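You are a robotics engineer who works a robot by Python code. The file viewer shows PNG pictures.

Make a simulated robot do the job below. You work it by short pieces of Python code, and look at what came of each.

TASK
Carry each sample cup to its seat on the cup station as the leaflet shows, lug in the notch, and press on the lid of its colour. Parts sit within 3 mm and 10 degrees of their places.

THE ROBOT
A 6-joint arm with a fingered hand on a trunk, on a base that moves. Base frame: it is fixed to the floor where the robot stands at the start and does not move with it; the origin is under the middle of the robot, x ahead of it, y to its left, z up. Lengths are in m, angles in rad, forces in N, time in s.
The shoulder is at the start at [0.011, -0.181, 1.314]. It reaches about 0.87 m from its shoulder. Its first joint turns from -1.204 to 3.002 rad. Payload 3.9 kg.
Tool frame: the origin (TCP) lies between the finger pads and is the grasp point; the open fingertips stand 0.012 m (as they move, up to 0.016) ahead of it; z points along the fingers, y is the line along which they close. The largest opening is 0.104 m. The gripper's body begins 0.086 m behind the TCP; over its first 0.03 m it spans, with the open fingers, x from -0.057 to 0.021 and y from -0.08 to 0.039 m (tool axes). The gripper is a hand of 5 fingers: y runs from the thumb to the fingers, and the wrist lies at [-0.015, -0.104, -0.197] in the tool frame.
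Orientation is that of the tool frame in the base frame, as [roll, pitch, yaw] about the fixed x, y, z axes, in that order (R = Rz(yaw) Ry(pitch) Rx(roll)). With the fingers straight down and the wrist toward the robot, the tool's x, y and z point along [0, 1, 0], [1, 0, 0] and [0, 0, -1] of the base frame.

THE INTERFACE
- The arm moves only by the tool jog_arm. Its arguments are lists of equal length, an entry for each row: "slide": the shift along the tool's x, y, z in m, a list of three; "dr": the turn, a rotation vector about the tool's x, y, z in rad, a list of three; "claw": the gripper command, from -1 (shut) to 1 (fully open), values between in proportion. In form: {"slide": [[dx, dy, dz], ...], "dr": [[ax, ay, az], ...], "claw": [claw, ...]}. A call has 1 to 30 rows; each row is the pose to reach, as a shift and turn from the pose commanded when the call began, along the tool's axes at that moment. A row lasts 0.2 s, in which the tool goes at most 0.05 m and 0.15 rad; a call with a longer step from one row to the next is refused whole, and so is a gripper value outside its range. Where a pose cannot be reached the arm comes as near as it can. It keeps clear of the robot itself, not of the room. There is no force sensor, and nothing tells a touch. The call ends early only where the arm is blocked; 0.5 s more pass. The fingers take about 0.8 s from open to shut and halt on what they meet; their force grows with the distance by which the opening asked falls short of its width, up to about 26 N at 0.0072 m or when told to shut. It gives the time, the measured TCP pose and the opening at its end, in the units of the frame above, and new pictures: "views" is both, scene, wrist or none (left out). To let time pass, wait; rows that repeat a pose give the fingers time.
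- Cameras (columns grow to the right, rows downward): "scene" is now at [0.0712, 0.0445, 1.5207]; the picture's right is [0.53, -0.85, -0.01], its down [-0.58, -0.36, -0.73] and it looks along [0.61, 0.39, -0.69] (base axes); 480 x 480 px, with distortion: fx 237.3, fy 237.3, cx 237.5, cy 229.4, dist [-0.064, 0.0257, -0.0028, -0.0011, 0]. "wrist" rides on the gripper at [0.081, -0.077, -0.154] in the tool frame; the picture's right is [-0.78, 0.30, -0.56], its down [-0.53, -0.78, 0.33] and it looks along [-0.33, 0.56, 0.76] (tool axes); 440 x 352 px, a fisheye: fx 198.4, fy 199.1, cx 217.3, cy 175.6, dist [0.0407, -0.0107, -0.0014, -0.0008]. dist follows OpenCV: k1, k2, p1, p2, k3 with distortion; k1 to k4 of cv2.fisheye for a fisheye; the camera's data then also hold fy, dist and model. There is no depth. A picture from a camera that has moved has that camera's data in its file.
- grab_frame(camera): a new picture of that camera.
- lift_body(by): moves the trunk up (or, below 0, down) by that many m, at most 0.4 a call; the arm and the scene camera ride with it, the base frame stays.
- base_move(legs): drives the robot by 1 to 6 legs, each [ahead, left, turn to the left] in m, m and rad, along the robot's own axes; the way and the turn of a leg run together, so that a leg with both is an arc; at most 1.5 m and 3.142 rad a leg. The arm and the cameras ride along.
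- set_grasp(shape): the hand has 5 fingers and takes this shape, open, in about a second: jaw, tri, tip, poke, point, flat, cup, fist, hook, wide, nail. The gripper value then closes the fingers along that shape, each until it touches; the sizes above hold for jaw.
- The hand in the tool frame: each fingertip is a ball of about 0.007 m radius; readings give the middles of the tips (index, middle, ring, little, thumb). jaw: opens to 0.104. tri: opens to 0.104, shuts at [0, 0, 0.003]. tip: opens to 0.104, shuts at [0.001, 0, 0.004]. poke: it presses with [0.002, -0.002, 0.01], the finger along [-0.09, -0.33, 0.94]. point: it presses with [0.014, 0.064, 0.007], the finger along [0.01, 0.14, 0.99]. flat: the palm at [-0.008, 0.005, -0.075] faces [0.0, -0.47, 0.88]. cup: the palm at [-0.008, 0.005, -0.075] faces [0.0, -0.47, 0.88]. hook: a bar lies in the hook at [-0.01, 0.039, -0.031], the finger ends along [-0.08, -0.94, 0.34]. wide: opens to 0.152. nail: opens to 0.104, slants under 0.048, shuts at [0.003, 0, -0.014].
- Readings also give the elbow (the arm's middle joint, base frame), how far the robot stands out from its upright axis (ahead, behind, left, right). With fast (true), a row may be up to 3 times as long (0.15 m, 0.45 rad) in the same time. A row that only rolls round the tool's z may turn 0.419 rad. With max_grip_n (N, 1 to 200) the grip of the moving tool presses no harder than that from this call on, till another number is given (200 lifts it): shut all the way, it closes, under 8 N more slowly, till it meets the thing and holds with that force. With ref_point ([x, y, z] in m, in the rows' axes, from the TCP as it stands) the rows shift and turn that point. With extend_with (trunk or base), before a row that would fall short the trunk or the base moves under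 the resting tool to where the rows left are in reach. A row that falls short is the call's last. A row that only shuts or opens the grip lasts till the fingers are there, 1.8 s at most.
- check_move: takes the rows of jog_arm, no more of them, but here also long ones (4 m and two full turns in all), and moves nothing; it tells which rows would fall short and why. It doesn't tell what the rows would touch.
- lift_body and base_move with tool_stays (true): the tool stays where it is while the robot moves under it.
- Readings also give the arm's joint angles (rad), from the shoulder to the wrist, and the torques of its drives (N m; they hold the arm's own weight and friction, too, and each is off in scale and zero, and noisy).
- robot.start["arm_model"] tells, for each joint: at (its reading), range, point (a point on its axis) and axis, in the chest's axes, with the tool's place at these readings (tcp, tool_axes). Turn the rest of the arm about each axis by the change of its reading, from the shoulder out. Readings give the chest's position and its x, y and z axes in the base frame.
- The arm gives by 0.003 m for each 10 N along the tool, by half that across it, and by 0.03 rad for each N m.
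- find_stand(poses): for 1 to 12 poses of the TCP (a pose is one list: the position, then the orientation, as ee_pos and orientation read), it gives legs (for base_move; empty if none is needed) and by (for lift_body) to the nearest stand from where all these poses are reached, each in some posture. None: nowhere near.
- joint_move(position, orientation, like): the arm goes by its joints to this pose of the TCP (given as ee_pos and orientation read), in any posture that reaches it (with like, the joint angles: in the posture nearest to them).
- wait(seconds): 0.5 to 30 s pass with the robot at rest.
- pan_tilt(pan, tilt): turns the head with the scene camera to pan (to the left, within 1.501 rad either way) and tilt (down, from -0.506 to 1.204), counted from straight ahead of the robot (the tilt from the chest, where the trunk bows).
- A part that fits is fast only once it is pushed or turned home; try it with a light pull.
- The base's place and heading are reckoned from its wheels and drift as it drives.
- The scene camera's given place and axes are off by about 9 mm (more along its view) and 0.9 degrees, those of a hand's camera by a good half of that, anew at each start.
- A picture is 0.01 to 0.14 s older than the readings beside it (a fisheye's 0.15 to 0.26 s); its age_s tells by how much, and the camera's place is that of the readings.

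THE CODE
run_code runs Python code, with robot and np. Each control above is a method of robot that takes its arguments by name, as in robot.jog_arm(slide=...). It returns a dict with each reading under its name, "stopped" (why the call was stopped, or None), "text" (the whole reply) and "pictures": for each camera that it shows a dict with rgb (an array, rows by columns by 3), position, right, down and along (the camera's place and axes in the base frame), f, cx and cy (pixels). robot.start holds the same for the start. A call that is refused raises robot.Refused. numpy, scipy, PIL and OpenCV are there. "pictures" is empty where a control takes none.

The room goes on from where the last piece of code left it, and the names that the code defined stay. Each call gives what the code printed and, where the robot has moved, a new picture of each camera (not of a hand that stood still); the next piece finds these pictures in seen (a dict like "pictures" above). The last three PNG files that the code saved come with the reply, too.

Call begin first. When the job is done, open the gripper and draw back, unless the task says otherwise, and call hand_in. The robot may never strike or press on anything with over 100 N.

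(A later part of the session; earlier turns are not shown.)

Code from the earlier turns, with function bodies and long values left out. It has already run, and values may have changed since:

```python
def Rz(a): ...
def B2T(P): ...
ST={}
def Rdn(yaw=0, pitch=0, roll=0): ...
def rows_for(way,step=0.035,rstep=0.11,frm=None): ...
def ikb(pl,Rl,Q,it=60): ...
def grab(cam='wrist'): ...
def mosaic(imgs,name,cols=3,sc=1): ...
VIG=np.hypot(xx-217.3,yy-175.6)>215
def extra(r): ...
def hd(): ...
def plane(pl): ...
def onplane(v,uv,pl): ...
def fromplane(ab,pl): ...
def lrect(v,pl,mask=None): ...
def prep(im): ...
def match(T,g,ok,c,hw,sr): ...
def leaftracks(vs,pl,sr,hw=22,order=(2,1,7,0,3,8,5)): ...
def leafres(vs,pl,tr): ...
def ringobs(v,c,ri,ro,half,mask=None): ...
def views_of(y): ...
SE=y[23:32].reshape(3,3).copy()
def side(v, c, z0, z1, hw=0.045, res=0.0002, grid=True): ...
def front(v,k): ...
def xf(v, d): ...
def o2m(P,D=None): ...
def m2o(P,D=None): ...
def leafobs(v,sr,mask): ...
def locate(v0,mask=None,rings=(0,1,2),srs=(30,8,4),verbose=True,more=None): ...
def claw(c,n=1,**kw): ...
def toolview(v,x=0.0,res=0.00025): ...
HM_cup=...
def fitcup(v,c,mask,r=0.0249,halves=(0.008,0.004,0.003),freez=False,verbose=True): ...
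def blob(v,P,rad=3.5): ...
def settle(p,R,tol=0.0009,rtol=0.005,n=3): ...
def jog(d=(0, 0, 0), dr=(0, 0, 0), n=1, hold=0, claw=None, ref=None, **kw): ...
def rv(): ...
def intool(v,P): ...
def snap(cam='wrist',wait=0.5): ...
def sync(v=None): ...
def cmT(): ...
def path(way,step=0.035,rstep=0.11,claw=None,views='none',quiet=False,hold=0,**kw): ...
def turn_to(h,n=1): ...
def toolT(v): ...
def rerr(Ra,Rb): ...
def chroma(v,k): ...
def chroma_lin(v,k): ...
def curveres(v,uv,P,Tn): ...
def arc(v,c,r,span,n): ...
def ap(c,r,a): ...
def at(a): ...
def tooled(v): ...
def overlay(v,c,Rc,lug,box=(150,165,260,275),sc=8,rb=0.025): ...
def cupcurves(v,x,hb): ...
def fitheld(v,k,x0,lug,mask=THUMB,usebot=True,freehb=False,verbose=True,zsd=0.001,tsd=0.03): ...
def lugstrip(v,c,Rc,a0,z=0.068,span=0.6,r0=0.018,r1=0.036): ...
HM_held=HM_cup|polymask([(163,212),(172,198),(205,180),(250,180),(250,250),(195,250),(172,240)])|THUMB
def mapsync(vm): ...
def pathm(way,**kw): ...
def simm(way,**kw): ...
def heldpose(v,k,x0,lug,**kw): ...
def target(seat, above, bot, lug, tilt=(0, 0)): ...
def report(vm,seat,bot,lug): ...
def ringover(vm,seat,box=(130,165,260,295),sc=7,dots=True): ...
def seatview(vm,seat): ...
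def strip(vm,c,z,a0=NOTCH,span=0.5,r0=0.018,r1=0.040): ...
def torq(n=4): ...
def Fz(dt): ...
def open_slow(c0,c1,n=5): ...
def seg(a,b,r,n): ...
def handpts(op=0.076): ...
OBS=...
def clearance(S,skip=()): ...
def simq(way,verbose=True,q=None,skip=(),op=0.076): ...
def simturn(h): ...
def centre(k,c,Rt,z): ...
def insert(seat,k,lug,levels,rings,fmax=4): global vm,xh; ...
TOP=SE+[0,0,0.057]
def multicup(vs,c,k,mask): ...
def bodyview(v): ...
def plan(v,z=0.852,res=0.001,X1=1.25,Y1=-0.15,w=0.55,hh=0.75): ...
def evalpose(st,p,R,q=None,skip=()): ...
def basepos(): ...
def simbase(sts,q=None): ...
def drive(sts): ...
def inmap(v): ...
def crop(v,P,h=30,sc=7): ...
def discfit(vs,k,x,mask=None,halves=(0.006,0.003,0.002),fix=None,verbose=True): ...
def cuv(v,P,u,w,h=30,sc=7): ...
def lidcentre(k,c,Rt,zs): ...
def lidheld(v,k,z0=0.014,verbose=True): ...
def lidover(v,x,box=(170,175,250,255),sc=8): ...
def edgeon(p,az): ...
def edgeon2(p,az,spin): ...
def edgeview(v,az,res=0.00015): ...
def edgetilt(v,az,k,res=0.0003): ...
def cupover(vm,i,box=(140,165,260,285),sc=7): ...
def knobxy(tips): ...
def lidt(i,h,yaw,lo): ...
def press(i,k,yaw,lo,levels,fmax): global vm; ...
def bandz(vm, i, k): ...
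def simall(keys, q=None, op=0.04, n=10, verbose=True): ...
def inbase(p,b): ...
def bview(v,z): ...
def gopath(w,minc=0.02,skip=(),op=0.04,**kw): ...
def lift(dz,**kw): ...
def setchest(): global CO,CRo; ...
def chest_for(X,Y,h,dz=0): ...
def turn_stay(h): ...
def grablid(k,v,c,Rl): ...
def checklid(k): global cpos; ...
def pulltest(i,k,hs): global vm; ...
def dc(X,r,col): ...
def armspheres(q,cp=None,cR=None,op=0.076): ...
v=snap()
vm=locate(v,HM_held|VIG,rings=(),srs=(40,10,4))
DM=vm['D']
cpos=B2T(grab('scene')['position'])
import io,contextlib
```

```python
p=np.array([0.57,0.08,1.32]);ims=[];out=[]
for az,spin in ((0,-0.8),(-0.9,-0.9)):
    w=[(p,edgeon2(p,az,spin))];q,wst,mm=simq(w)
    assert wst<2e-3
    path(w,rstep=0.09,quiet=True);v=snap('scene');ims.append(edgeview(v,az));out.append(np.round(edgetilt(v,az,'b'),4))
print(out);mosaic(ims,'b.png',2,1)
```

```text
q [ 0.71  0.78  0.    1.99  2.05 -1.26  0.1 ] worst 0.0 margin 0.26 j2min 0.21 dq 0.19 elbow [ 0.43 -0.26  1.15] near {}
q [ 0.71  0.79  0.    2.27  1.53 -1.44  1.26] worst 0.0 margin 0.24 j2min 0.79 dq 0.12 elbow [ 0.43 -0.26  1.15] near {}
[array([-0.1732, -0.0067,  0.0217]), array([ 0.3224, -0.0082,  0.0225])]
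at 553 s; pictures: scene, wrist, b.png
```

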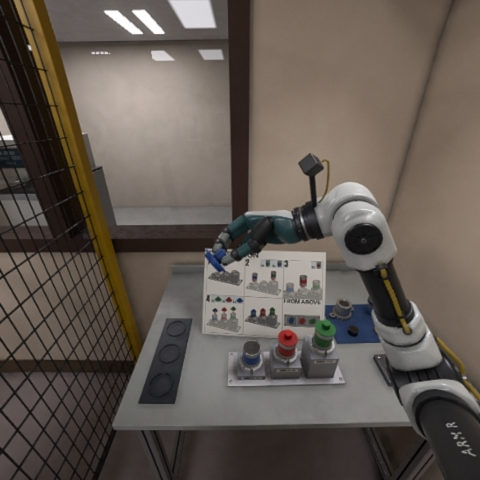

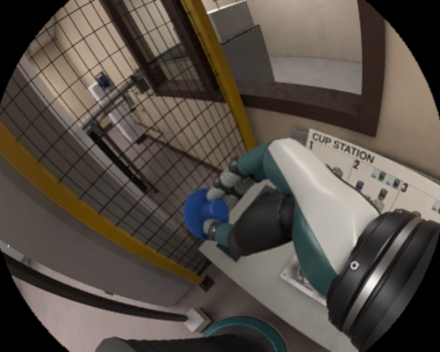

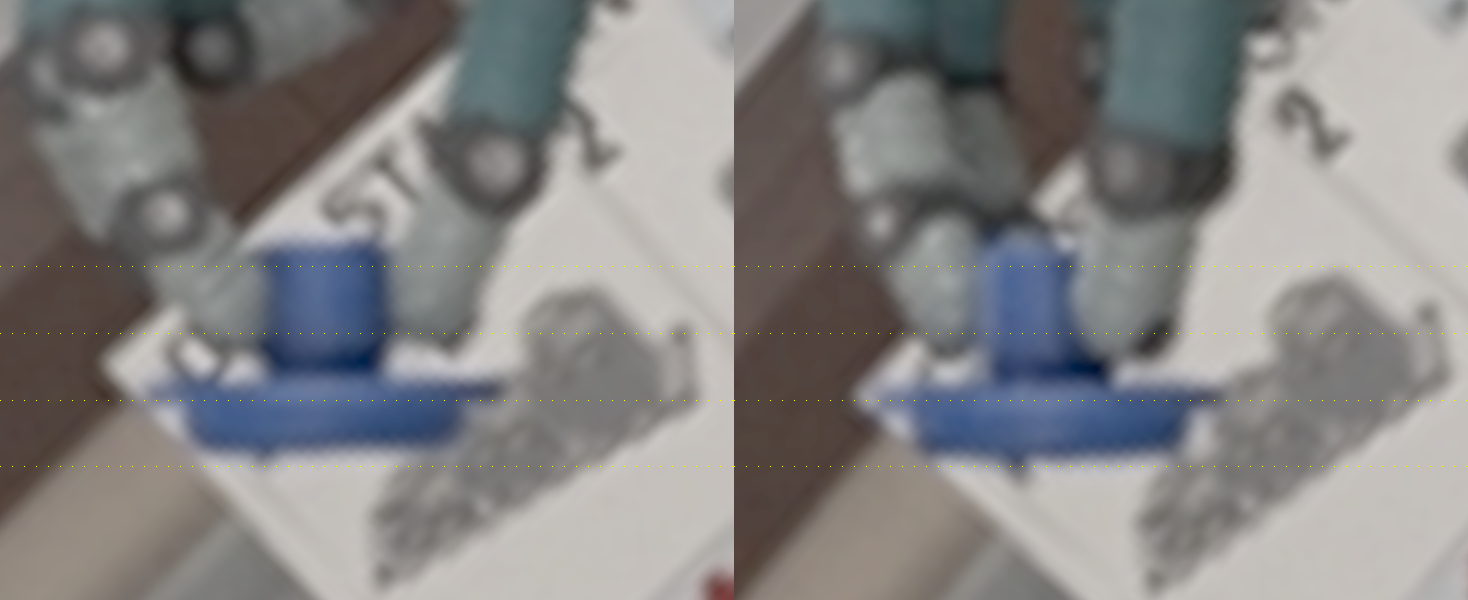

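```python
YL=0.6
p=np.array([0.57,0.08,1.32])
path([(p,edgeon2(p,0,-0.8))],rstep=0.09,quiet=True)
gopath([([0.65,0.0,1.15],Rdn(0.6,0.2)),(TOP[0]+[0,0,0.06],Rdn(YL))],op=0.02,hold=1)
ks=[]
for _ in range(3):
    v=snap();ks.append(knobxy(v['tips'])[0])
vm=locate(v,HM_held|VIG,rings=(),srs=(12,6,4));lidheld(v,'b');print(ks)
mosaic([cupover(vm,0,sc=7)],'a.png',1,1)
```

```text
plan worst 0.0000 dq 0.20 {'blue': 0.044, 'red': 0.048}
T [0.6557 0.0166 1.0112] w 0.014 q [ 0.37  0.13  0.    2.02  0.3  -1.74 -0.13] err mm [-0.6 -1.2 -2.3] mrad [2. 3. 1.] 
locate: leaf 18 ring 0 med 0.04 d [  1.5 -10.2   0.3   0.2  -0.4 -23.6] sd [0.5 0.8 0.4 1.5 1.8 3.2] toolmap [0.6574 0.0059 1.0122]
lid in hand [ -0.9   2.8 -14.   26.8] 27 rms 0.24
[array([0.0005, 0.0007]), array([0.0005, 0.0007]), array([0.0005, 0.0007])]
at 561 s; pictures: scene, wrist, a.png
```

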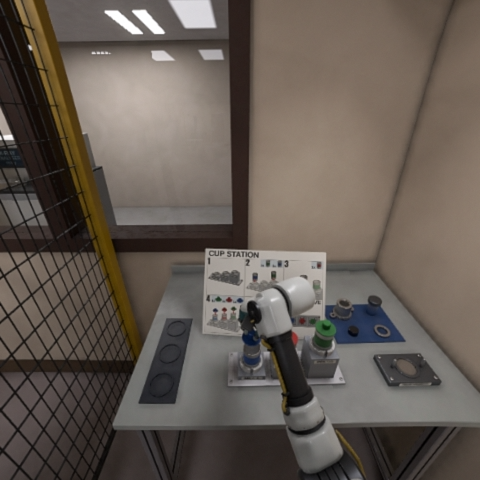

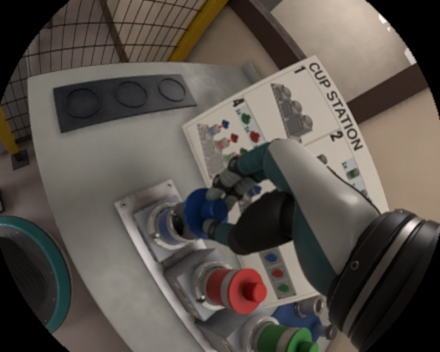

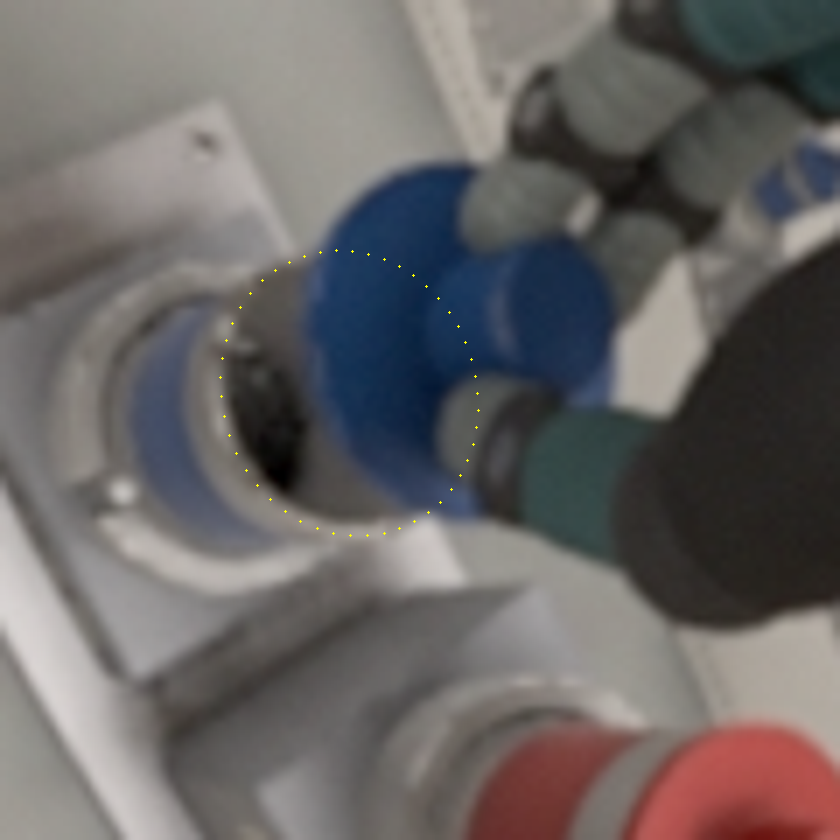

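```python
DM=vm['D'];mapsync(vm)
lo=np.array([0.0007,0.0009,0])
pathm([lidt(0,0.034,YL,lo)],step=0.008,hold=1)
v=snap();vm=locate(v,HM_held|VIG,rings=(),srs=(6,4));DM=vm['D'];mapsync(vm)
print(np.round((toolT(vm)[0]-lidt(0,0,YL,lo)[0])*1000,1),rerr(toolT(vm)[1],Rdn(YL)))
i0=cupover(vm,0,sc=7)
pathm([lidt(0,0.030,YL,lo)],step=0.004,hold=1)
v=snap();vm=locate(v,HM_held|VIG,rings=(),srs=(6,4))
print(np.round((toolT(vm)[0]-lidt(0,0,YL,lo)[0])*1000,1),rerr(toolT(vm)[1],Rdn(YL)),knobxy(v['tips']))
mosaic([i0,cupover(vm,0,sc=7)],'a.png',2,1)
```

```text
T [0.6573 0.0153 0.9867] w 0.0126 q [ 0.33  0.13  0.    1.99  0.29 -1.67 -0.15] err mm [ 0.8  0.7 -0.8] mrad [ 2.  3. -0.] 
locate: leaf 22 ring 0 med 0.04 d [  0.9 -10.4   0.2   0.4  -0.3 -24.3] sd [0.5 0.9 0.5 1.5 1.8 3.8] toolmap [0.658  0.005  0.9868]
[ 0.1  0.6 33.3] [ 0.0007  0.0003 -0.0021]
T [0.6574 0.0157 0.984 ] w 0.0126 q [ 0.32  0.13  0.    1.98  0.29 -1.66 -0.15] err mm [0.4 0.9 0.5] mrad [ 2.  3. -1.] 
locate: leaf 23 ring 0 med 0.02 d [  1.5 -10.9   0.    0.3   0.  -23.1] sd [0.6 1.1 0.5 1.7 1.8 4.9] toolmap [0.6582 0.0049 0.9835]
[ 0.3  0.5 30. ] [ 0.0008  0.0012 -0.0009] (array([0.0005, 0.0007]), np.float64(0.0155970331830595))
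at 564 s; pictures: scene, wrist, a.png
```

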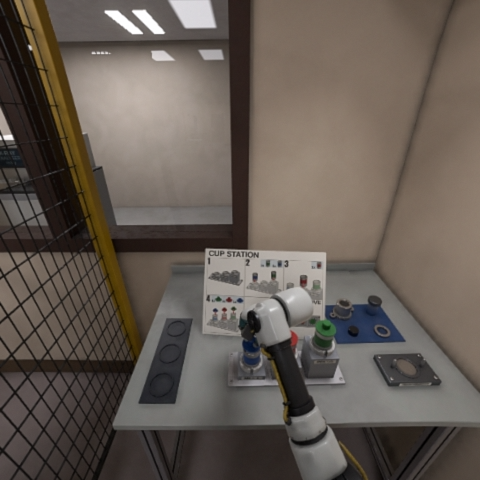

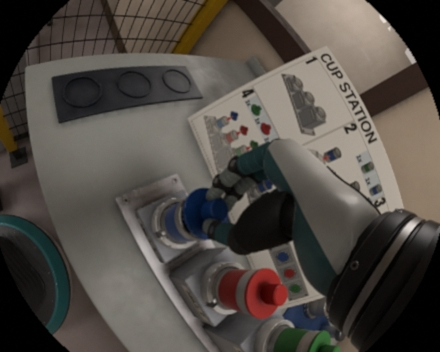

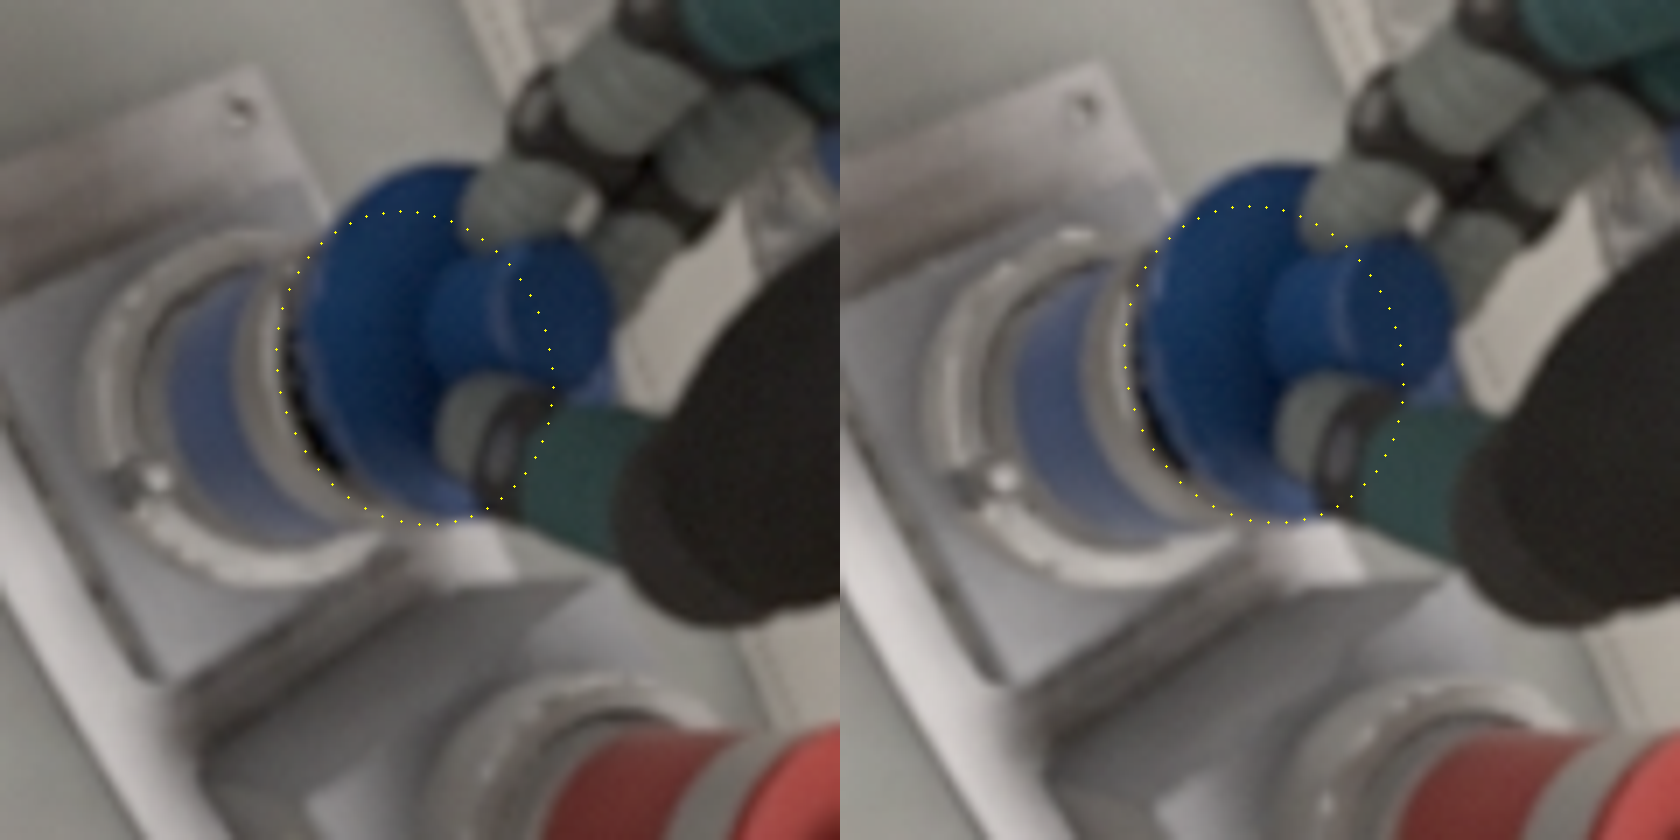

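```python
pp,RR=lidt(0,0.005,YL,lo)
q_,e_,P_=ikb(ST['cR'].T@(m2o(pp)-ST['cp']),ST['cR'].T@Rz(-DM[2])@RR,ST['q'].copy()[None],20)
cl=clearance(armspheres(q_[0],op=0.02),());print({k:round(float(d),3) for k,d in cl.items() if d<0.1})
assert cl['red']>0.015 and cl['green']>0.015 and cl['leaf']>0.015
t0=torq(3);ims=[]
press(0,'b',YL,lo,(0.026,0.023,0.021,0.019,0.017,0.015),5)
mosaic(ims,'a.png',3,1)
```

```text
{'green': -0.01, 'seat0': 0.098, 'seat1': 0.023, 'seat2': 0.016, 'blue': 0.092, 'red': -0.004}
Traceback (most recent call last):
  File "code115", line 4, in <module>
    assert cl['red']>0.015 and cl['green']>0.015 and cl['leaf']>0.015
           ^^^^^^^^^^^^^^^^^^^^^^^^^^^^^^^^^^^^^^^^^^^^^^^^^^^^^^^^^^
AssertionError
at 564 s; pictures: none, as the robot has not moved
```

```python
def plan_only(w,op=0.02):
    ps,Rs=rows_for([(m2o(np.array(p,float)),Rz(-DM[2])@R) for p,R in w],0.01,0.1);q=ST['q'].copy()[None];cl={};worst=0
    for p,R in zip(ps,Rs):
        q,e,P=ikb(ST['cR'].T@(p-ST['cp']),ST['cR'].T@R,q,10);worst=max(worst,e[0])
        for k,d in clearance(armspheres(q[0],op=op),()).items(): cl[k]=min(cl.get(k,9),d)
    return worst,{k:round(float(d),3) for k,d in cl.items() if d<0.1},np.round(q[0],2)
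print(plan_only([lidt(0,0.005,YL,lo)]))
print(plan_only([lidt(0,0.015,YL,lo)],op=0.045))
```

```text
(np.float64(2.536606592418469e-16), {'green': 0.081, 'seat0': 0.05, 'seat1': 0.036, 'blue': -0.01, 'red': 0.03, 'table': 0.094}, array([ 0.27,  0.14,  0.  ,  1.95,  0.3 , -1.57, -0.17]))
(np.float64(2.6139607865824254e-16), {'green': 0.086, 'seat0': 0.06, 'seat1': 0.039, 'blue': -0.0, 'red': 0.03}, array([ 0.29,  0.15,  0.  ,  1.96,  0.3 , -1.6 , -0.16]))
at 564 s; pictures: none, as the robot has not moved
```

```python
t0=torq(3);ims=[]
press(0,'b',YL,lo,(0.026,0.023,0.021,0.019,0.017,0.015),5)
mosaic(ims,'a.png',3,1)
```

```text
cmd 0.026 tool-target [-0.1  1.1 27. ] F [ 0.1 -0.   0.3] 0.3 w 0.0126 tipz [0.0033 0.0042 0.0035] lid in hand [ -0.9   3.  -14.   26.8] 27 rms 0.25
cmd 0.023 tool-target [-0.3  0.  23.9] F [ 0.8 -0.3  0.1] 0.4 w 0.0122 tipz [0.0039 0.0042 0.0033] lid in hand [ -0.3   3.1 -14.   26.8] 25 rms 0.23
cmd 0.021 tool-target [-0.1  0.3 21.9] F [ 1.7 -0.4  0.1] 0.8 w 0.0121 tipz [0.0039 0.0042 0.0033] lid in hand [ -0.5   2.7 -14.   26.8] 27 rms 0.23
cmd 0.019 tool-target [ 0.   0.5 19.5] F [ 1.1 -0.8 -0.1] 0.2 w 0.0121 tipz [0.0039 0.0042 0.0023] lid in hand [ -0.6   2.6 -14.   26.8] 27 rms 0.22
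cmd 0.017 tool-target [ 0.2  0.8 18. ] F [ 0.5 -0.2  1.1] 1.3 w 0.0121 tipz [0.0039 0.0042 0.0023] lid in hand [ -0.6   2.6 -14.   26.8] 27 rms 0.17
cmd 0.015 tool-target [-0.   0.1 17.8] F [ 0.7 -0.5  3.5] 3.7 w 0.0129 tipz [0.0035 0.0044 0.0029] lid in hand [ -0.8   1.9 -14.   26.8] 25 rms 0.32
at 580 s; pictures: scene, wrist, a.png
```

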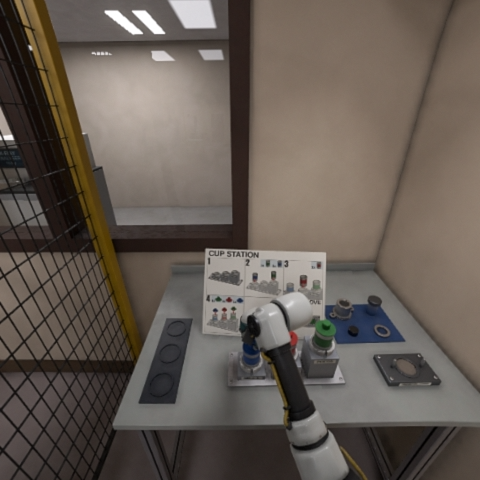

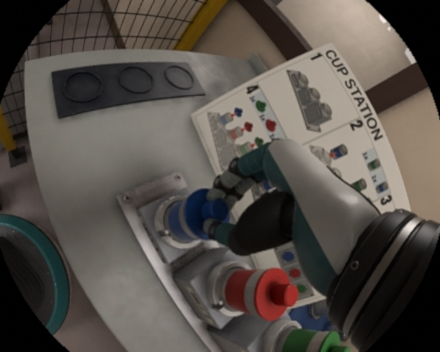

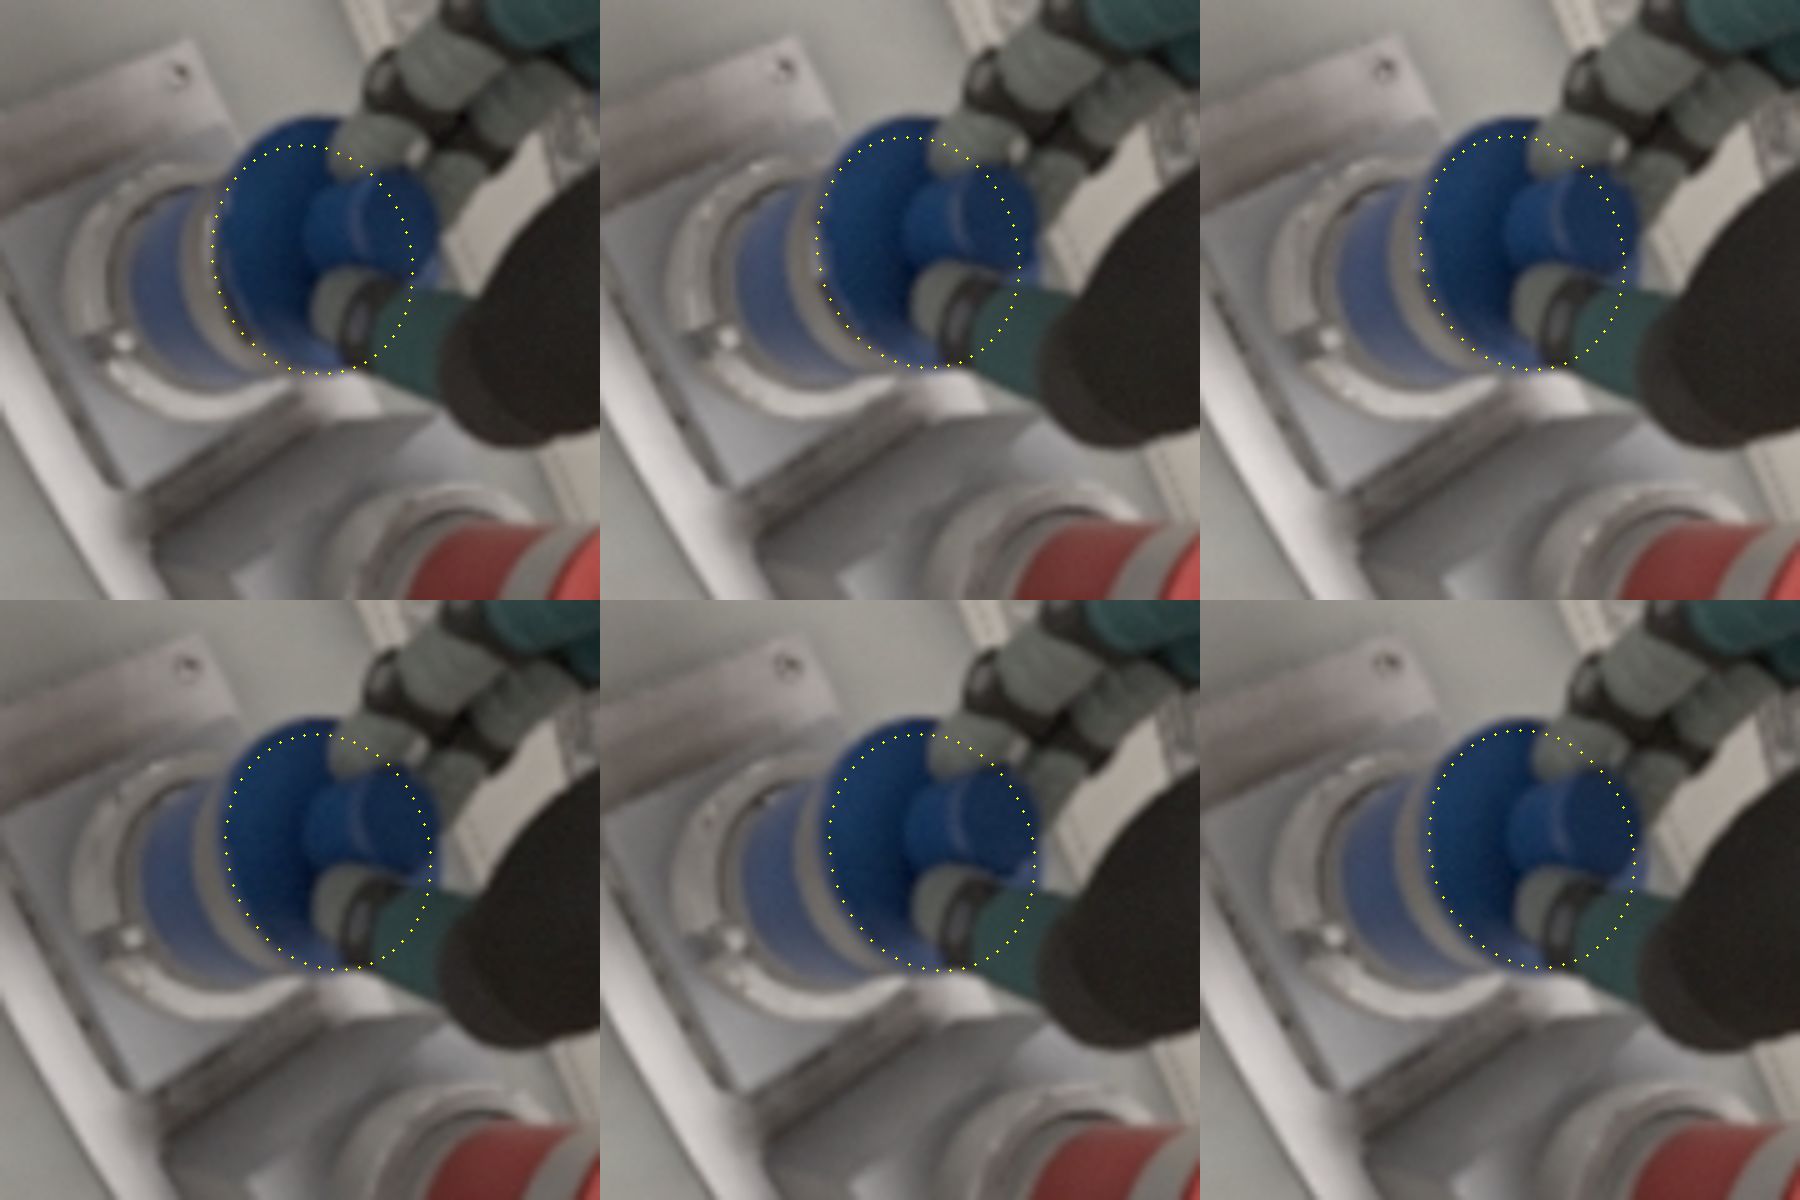

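```python
claw(-1,max_grip_n=22);ims=[]
press(0,'b',YL,lo,(0.013,0.011,0.009,0.007,0.005,0.003),19)
mosaic(ims,'a.png',3,1)
```

```text
w 0.0123 tips [[0.0103, 0.0134, 0.0044], [-0.0092, 0.0123, 0.0039], [-0.0245, -0.0034, -0.0656], [-0.0366, -0.0047, -0.0717], [-0.0008, -0.0138, 0.003]] [] 
cmd 0.013 tool-target [ 0.2  0.1 17. ] F [ 1.  -1.4  6.7] 7.0 w 0.0116 tipz [0.0033 0.0036 0.003 ] lid in hand [ -0.2   2.2 -14.   26.8] 24 rms 0.28
cmd 0.011 tool-target [ 0.5 -0.1 17.1] F [ 2.  -2.5  9.6] 10.1 w 0.0112 tipz [0.0033 0.0042 0.003 ] lid in hand [ -0.3   2.7 -14.   26.8] 26 rms 0.21
cmd 0.009 tool-target [ 0.3  0.1 16.6] F [ 0.3 -1.2 11.5] 11.4 w 0.0119 tipz [0.0033 0.0042 0.0027] lid in hand [ -0.3   2.5 -14.   26.8] 26 rms 0.23
cmd 0.007 tool-target [ 0.2  0.5 16.1] F [-0.6 -2.5 14.2] 13.5 w 0.0131 tipz [0.0027 0.0046 0.0019] lid in hand [  0.1   2.3 -14.   26.8] 24 rms 0.26
cmd 0.005 tool-target [ 0.4  0.8 15.8] F [-1.  -3.5 16.7] 15.7 w 0.0131 tipz [0.0027 0.0028 0.0019] lid in hand [ -0.1   2.  -14.   26.8] 23 rms 0.29
cmd 0.003 tool-target [ 0.3  1.1 15.4] F [-0.2 -4.1 19.5] 18.8 w 0.0135 tipz [0.0025 0.0043 0.0017] lid in hand [ -0.    1.8 -14.   26.8] 23 rms 0.25
at 594 s; pictures: scene, wrist, a.png
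```

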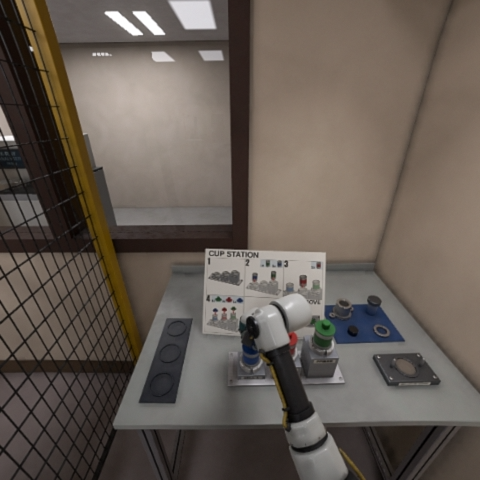

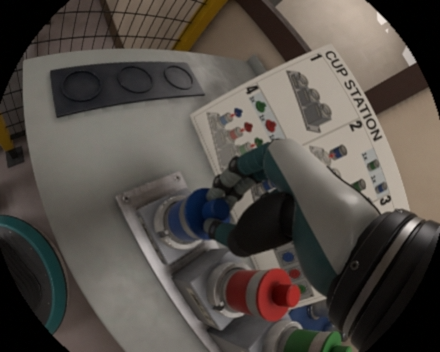

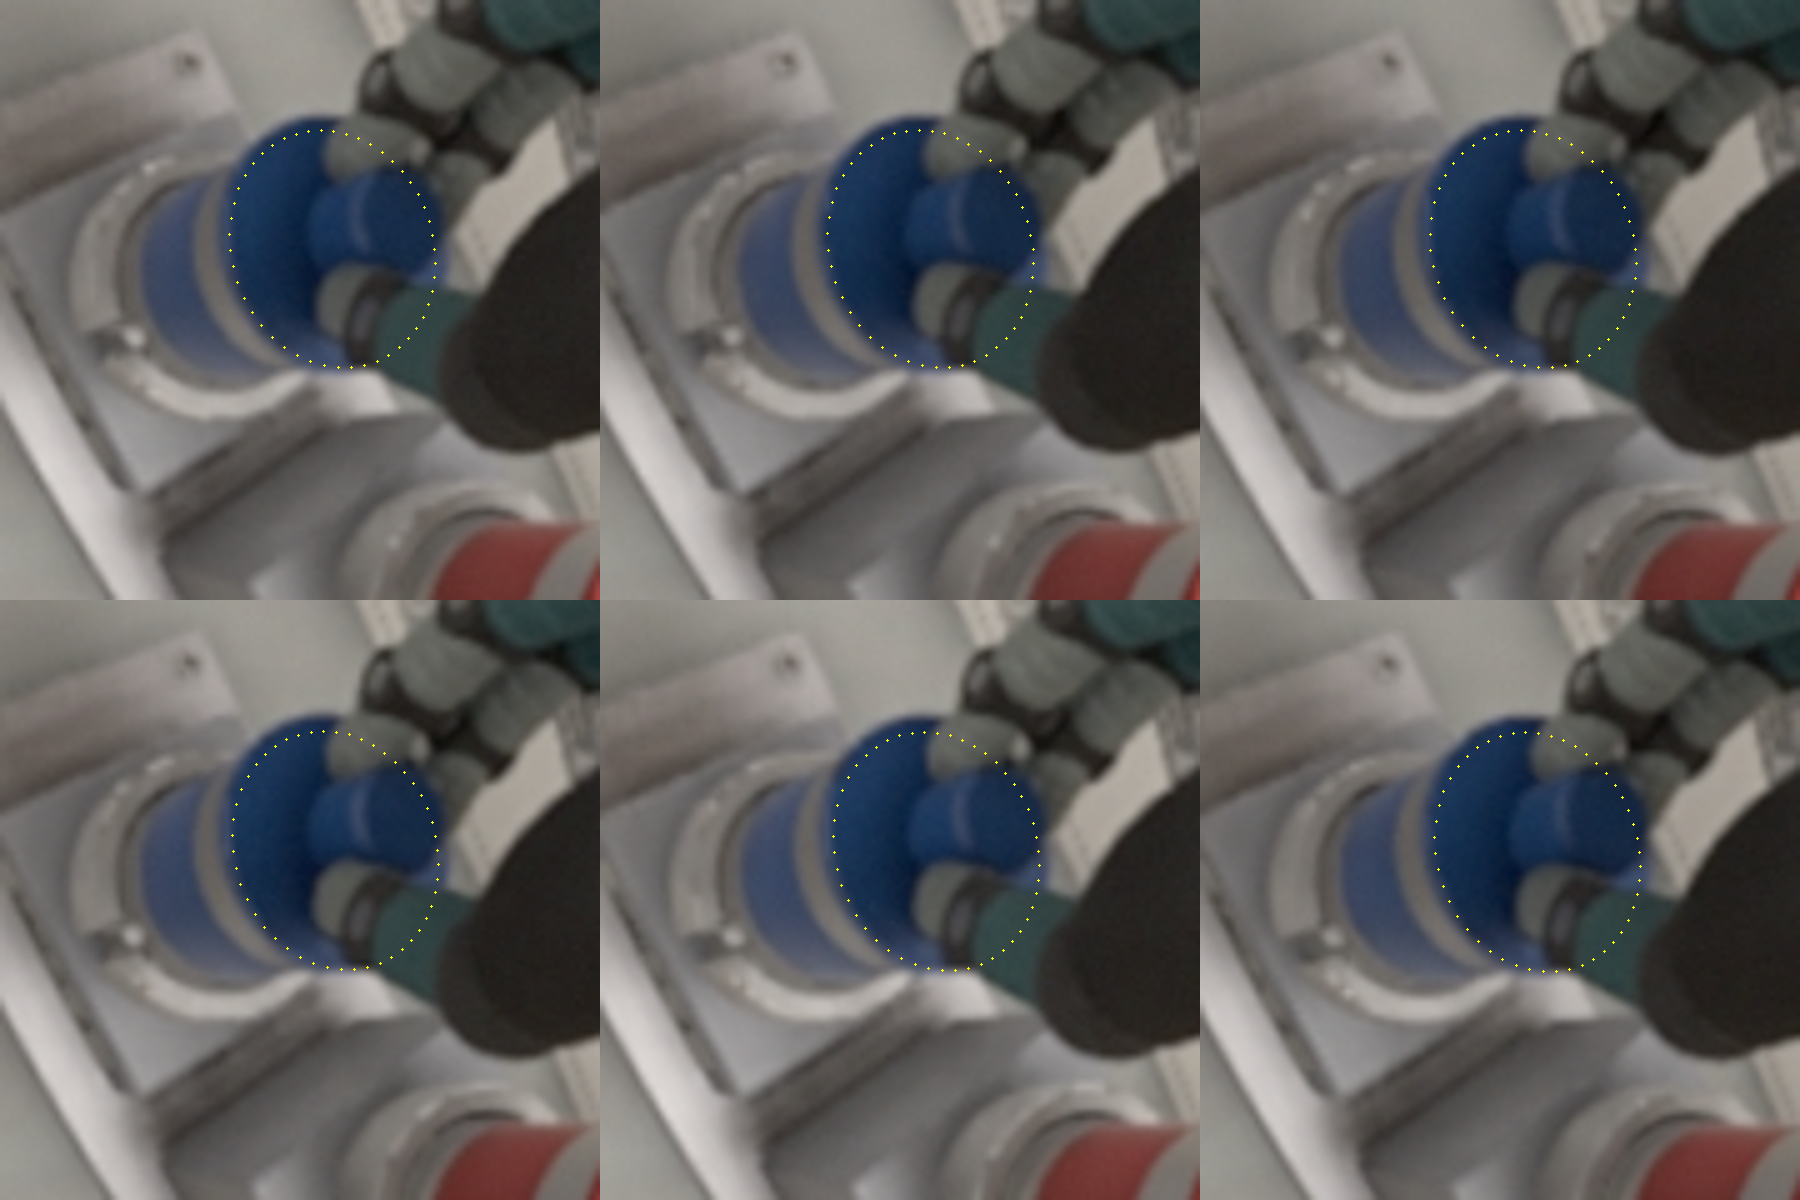

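```python
pulltest(0,'b',(0.017,0.021,0.024))
```

```text
cmd 0.017 tool-target [ 0.3  0.6 16.7] F [ 0.8  0.2 -2.1] -1.8 band -0.4
cmd 0.021 tool-target [ 0.9  0.9 21. ] F [ 1.2 -1.1 -2.1] -1.7 band 4.3
cmd 0.024 tool-target [ 0.1  0.6 24. ] F [ 1.2 -1.  -1.7] -1.2 band 4.7
at 601 s; pictures: scene, wrist, a.png
```

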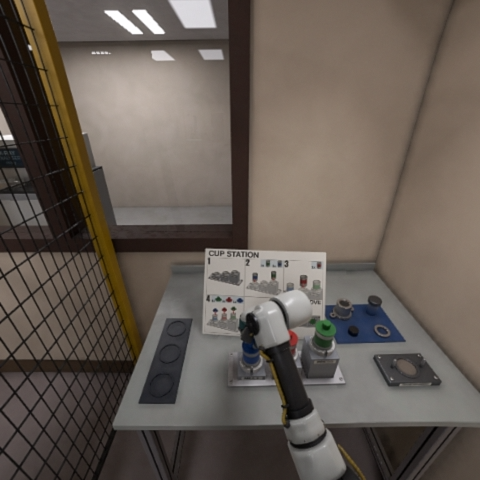

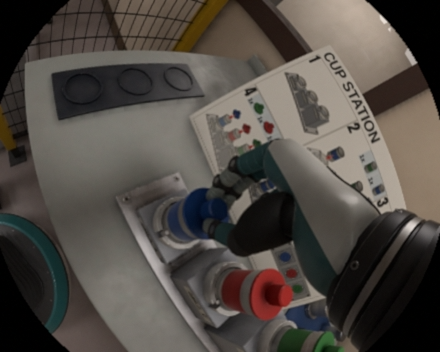

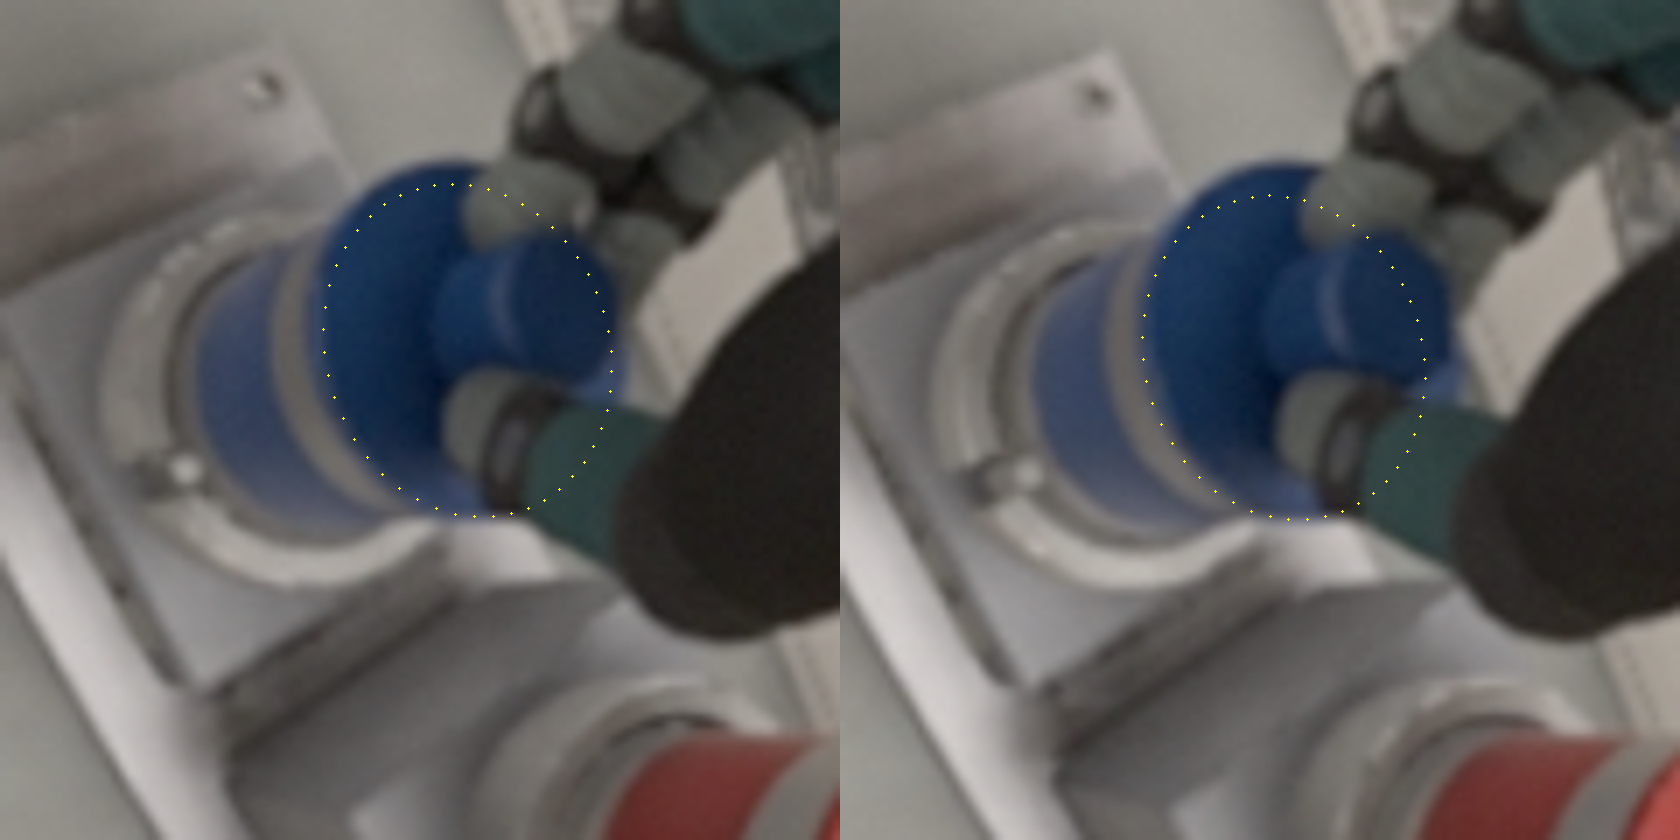

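```python
pulltest(0,'b',(0.019,0.015,0.011,0.008,0.0155))
open_slow(-0.8,-0.2)
v=snap();vm=locate(v,HM_cup|VIG,rings=(),srs=(5,4));i0=cupover(vm,0,sc=7)
pathm([lidt(0,0.07,YL,lo)],step=0.008,hold=1)
OBS['blue']=('cyl',SE[0][:2],0.028,0.977)
v=snap();vm=locate(v,HM_cup|VIG,rings=(),srs=(5,4));print('band',bandz(vm,0,'b'))
mosaic([i0,cupover(vm,0,sc=7)],'a.png',2,1)
```

```text
cmd 0.019 tool-target [ 0.5  0.3 18.8] F [ 0.7  0.8 -2.6] -2.1 band 2.4
cmd 0.015 tool-target [ 0.2 -0.7 16.8] F [ 1.2 -1.9  2.4] 2.7 band 2.2
cmd 0.011 tool-target [ 0.  -0.2 16.6] F [ 2.8 -5.2  8.4] 9.0 band -0.4
cmd 0.008 tool-target [ 0.3 -1.  16.3] F [-0.3 -2.4 13.1] 12.7 band 0.0
cmd 0.0155 tool-target [-0.1  1.  16.5] F [ 1.1 -2.7  2.9] 3.0 band -0.7
w 0.0416 []
locate: leaf 24 ring 0 med 0.03 d [  1.5 -11.1  -0.3   0.4   0.3 -23.3] sd [0.6 1.1 0.5 1.7 1.8 4.8] toolmap [0.6581 0.0058 0.9692]
T [0.6566 0.0162 1.0237] w 0.0416 q [ 0.4   0.13  0.    2.03  0.3  -1.78 -0.13] err mm [-0.4  1.4  0.2] mrad [-4. -1. -0.] 
locate: leaf 17 ring 0 med 0.04 d [  1.7 -10.2   0.3   0.9  -0.5 -25.3] sd [0.6 0.9 0.5 1.6 1.8 3.4] toolmap [0.6586 0.0058 1.0243]
band -0.0009550356200812857
at 619 s; pictures: scene, wrist, a.png
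```

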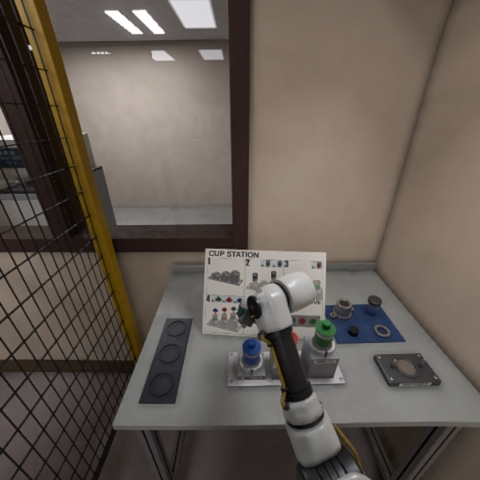

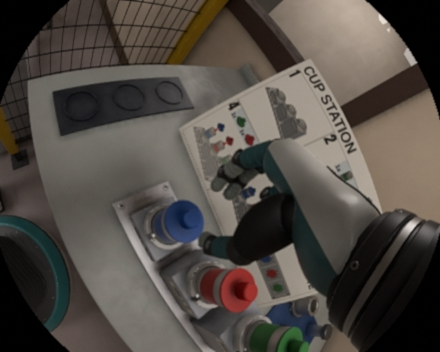

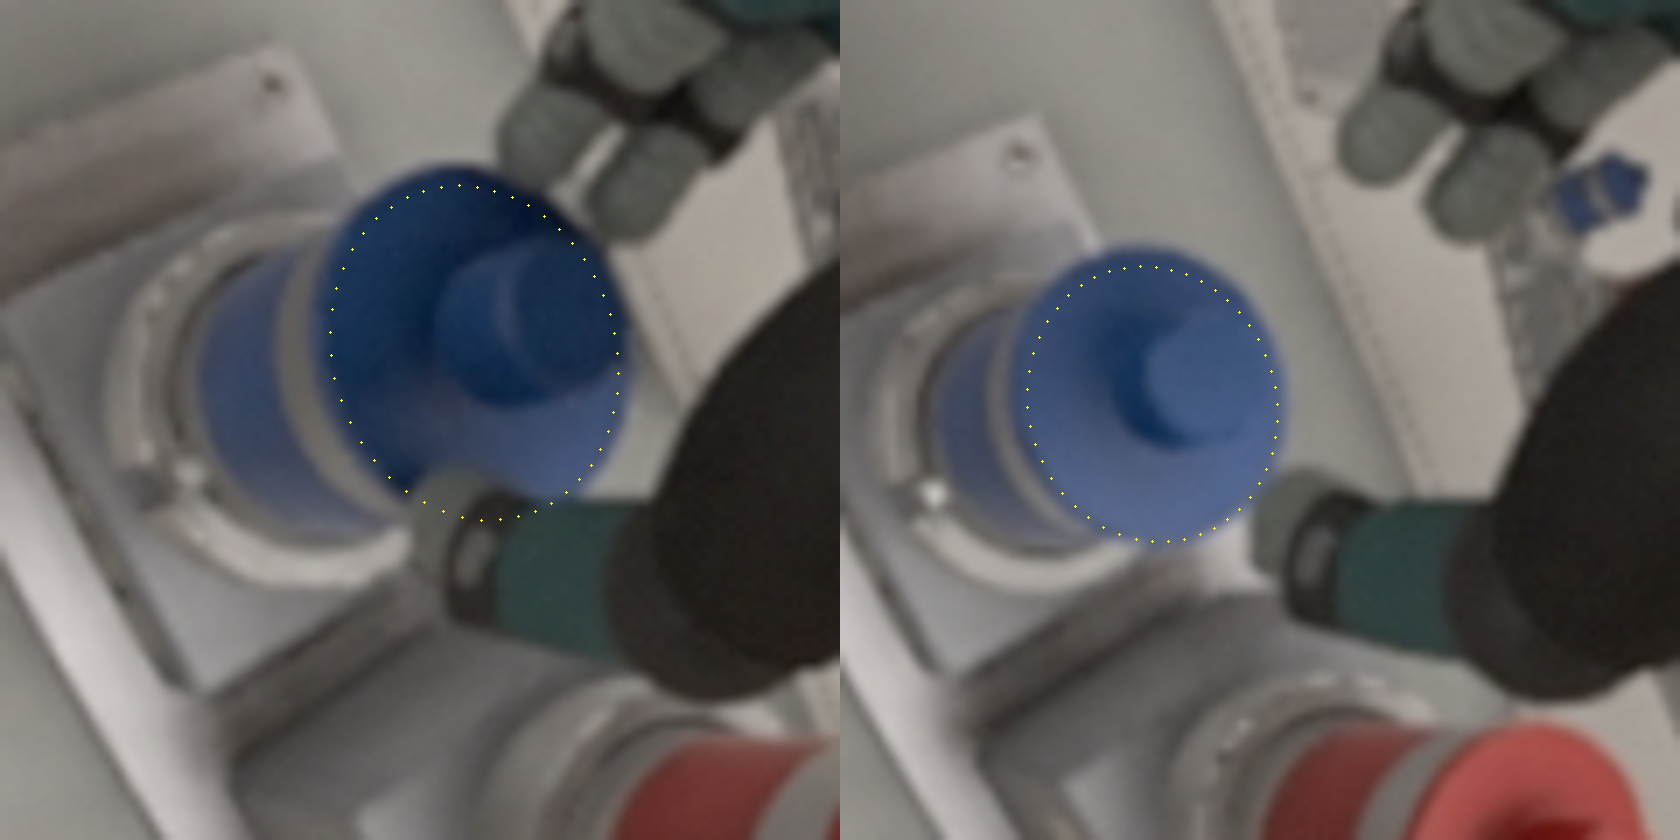

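```python
camoff=np.array([0.081,-0.077,-0.154])
for i in range(3):
  for yaw,pit in ((0.5,0.6),(0.3,0.7),(0.5,0.8),(0.3,0.9),(0.1,0.7)):
    R=Rdn(yaw,pit);cp=np.array([0.535,SE[i][1]+0.03,TOP[i][2]+0.05+0.02*(2-i)]);p=cp-R@camoff
    print(i,yaw,pit,np.round(p,3),plan_only([(TOP[0]+[0,0,0.14],Rdn(0.6,0.2)),(p+[0,0,0.08],R),(p,R)],op=0.045))
```

```text
0 0.5 0.6 [0.706 0.038 0.96 ] (np.float64(1.124576154171382e-15), {'green': 0.075, 'seat0': 0.035, 'seat1': 0.058, 'seat2': 0.079, 'blue': -0.012, 'red': 0.007, 'leaf': 0.087, 'table': 0.08}, array([ 0.06,  0.1 ,  0.  ,  1.91,  0.31, -0.73, -0.19]))
0 0.3 0.7 [0.71  0.006 0.975] (np.float64(1.124576154171382e-15), {'green': 0.076, 'seat0': 0.048, 'seat1': 0.045, 'seat2': 0.079, 'blue': -0.01, 'red': 0.016, 'leaf': 0.09, 'table': 0.093}, array([ 0.  ,  0.06,  0.  ,  1.91, -0.02, -0.56,  0.08]))
0 0.5 0.8 [0.718 0.044 0.991] (np.float64(1.124576154171382e-15), {'green': 0.075, 'seat0': 0.062, 'seat1': 0.061, 'seat2': 0.079, 'blue': -0.002, 'red': 0.007, 'leaf': 0.098}, array([ 0.05,  0.11,  0.  ,  1.91,  0.39, -0.52, -0.25]))
0 0.3 0.9 [0.72  0.009 1.008] (np.float64(6.986903762978569e-15), {'green': 0.076, 'seat0': 0.077, 'seat1': 0.065, 'seat2': 0.08, 'blue': 0.006, 'red': 0.017}, array([-0.01,  0.06,  0.  ,  1.88, -0.08, -0.32,  0.14]))
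0 0.1 0.7 [ 0.7   -0.028  0.975] (np.float64(2.8081348265461864e-15), {'green': 0.074, 'seat0': 0.048, 'seat1': 0.02, 'seat2': 0.072, 'blue': 0.001, 'red': -0.005, 'leaf': 0.095, 'table': 0.093}, array([-0.04,  0.04,  0.  ,  1.89, -0.41, -0.55,  0.45]))
1 0.5 0.6 [ 0.706 -0.063  0.974] (np.float64(2.963658944764257e-15), {'green': -0.004, 'seat0': 0.058, 'seat1': 0.014, 'seat2': 0.039, 'blue': 0.043, 'red': -0.016, 'leaf': 0.084, 'table': 0.093}, array([-0.08,  0.52,  0.  ,  1.96,  0.5 , -0.58,  0.04]))
1 0.3 0.7 [ 0.71  -0.094  0.989] (np.float64(5.753784539475893e-15), {'green': -0.001, 'seat0': 0.085, 'seat1': 0.027, 'seat2': 0.034, 'blue': 0.043, 'red': -0.016, 'leaf': 0.087}, array([-0.14,  0.49,  0.  ,  1.94,  0.04, -0.45,  0.46]))
1 0.5 0.8 [ 0.718 -0.056  1.005] (np.float64(4.250579279542218e-15), {'green': -0.003, 'seat0': 0.083, 'seat1': 0.041, 'seat2': 0.04, 'blue': 0.043, 'red': -0.012, 'leaf': 0.095}, array([-0.09,  0.51,  0.  ,  1.95,  0.49, -0.36,  0.03]))
1 0.3 0.9 [ 0.72  -0.091  1.022] (np.float64(0.00033478813502765007), {'green': 0.008, 'seat1': 0.056, 'seat2': 0.045, 'blue': 0.043, 'red': -0.008}, array([-0.15,  0.53,  0.  ,  1.77, -0.71, -0.13,  1.24]))
1 0.1 0.7 [ 0.7   -0.129  0.989] (np.float64(7.062733351160322e-14), {'green': -0.003, 'seat1': 0.027, 'seat2': 0.009, 'blue': 0.043, 'red': -0.001, 'leaf': 0.092}, array([-0.19,  0.49,  0.  ,  1.92, -0.37, -0.51,  0.88]))
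2 0.5 0.6 [ 0.706 -0.163  0.989] (np.float64(0.04035211362651576), {'green': -0.016, 'seat1': 0.043, 'seat2': -0.007, 'blue': 0.043, 'red': 0.038, 'leaf': 0.082}, array([-0.28,  1.01,  0.  ,  1.59, -0.94,  0.16,  1.9 ]))
2 0.3 0.7 [ 0.71  -0.195  1.004] (np.float64(0.08017009557233507), {'green': -0.016, 'seat1': 0.072, 'seat2': 0.007, 'blue': 0.043, 'red': 0.016, 'leaf': 0.085}, array([-0.43,  1.23,  0.  ,  1.62, -1.56, -0.21,  2.8 ]))
2 0.5 0.8 [ 0.718 -0.157  1.02 ] (np.float64(0.054300494622353826), {'green': -0.016, 'seat1': 0.06, 'seat2': 0.018, 'blue': 0.043, 'red': 0.026, 'leaf': 0.093}, array([-0.27,  0.89,  0.  ,  1.73, -0.13,  0.07,  0.98]))
2 0.3 0.9 [ 0.72  -0.192  1.037] (np.float64(0.10421693446051332), {'green': -0.016, 'seat1': 0.093, 'seat2': 0.036, 'blue': 0.043, 'red': 0.051, 'leaf': 0.099}, array([-0.41,  1.23,  0.  ,  1.61, -1.77, -0.39,  2.99]))
2 0.1 0.7 [ 0.7   -0.229  1.004] (np.float64(0.09329061258697106), {'green': -0.016, 'seat1': 0.062, 'seat2': 0.007, 'blue': 0.043, 'red': 0.022, 'leaf': 0.09}, array([-0.56,  1.22,  0.  ,  1.73, -1.01, -0.46,  2.29]))
at 619 s; pictures: none, as the robot has not moved
```

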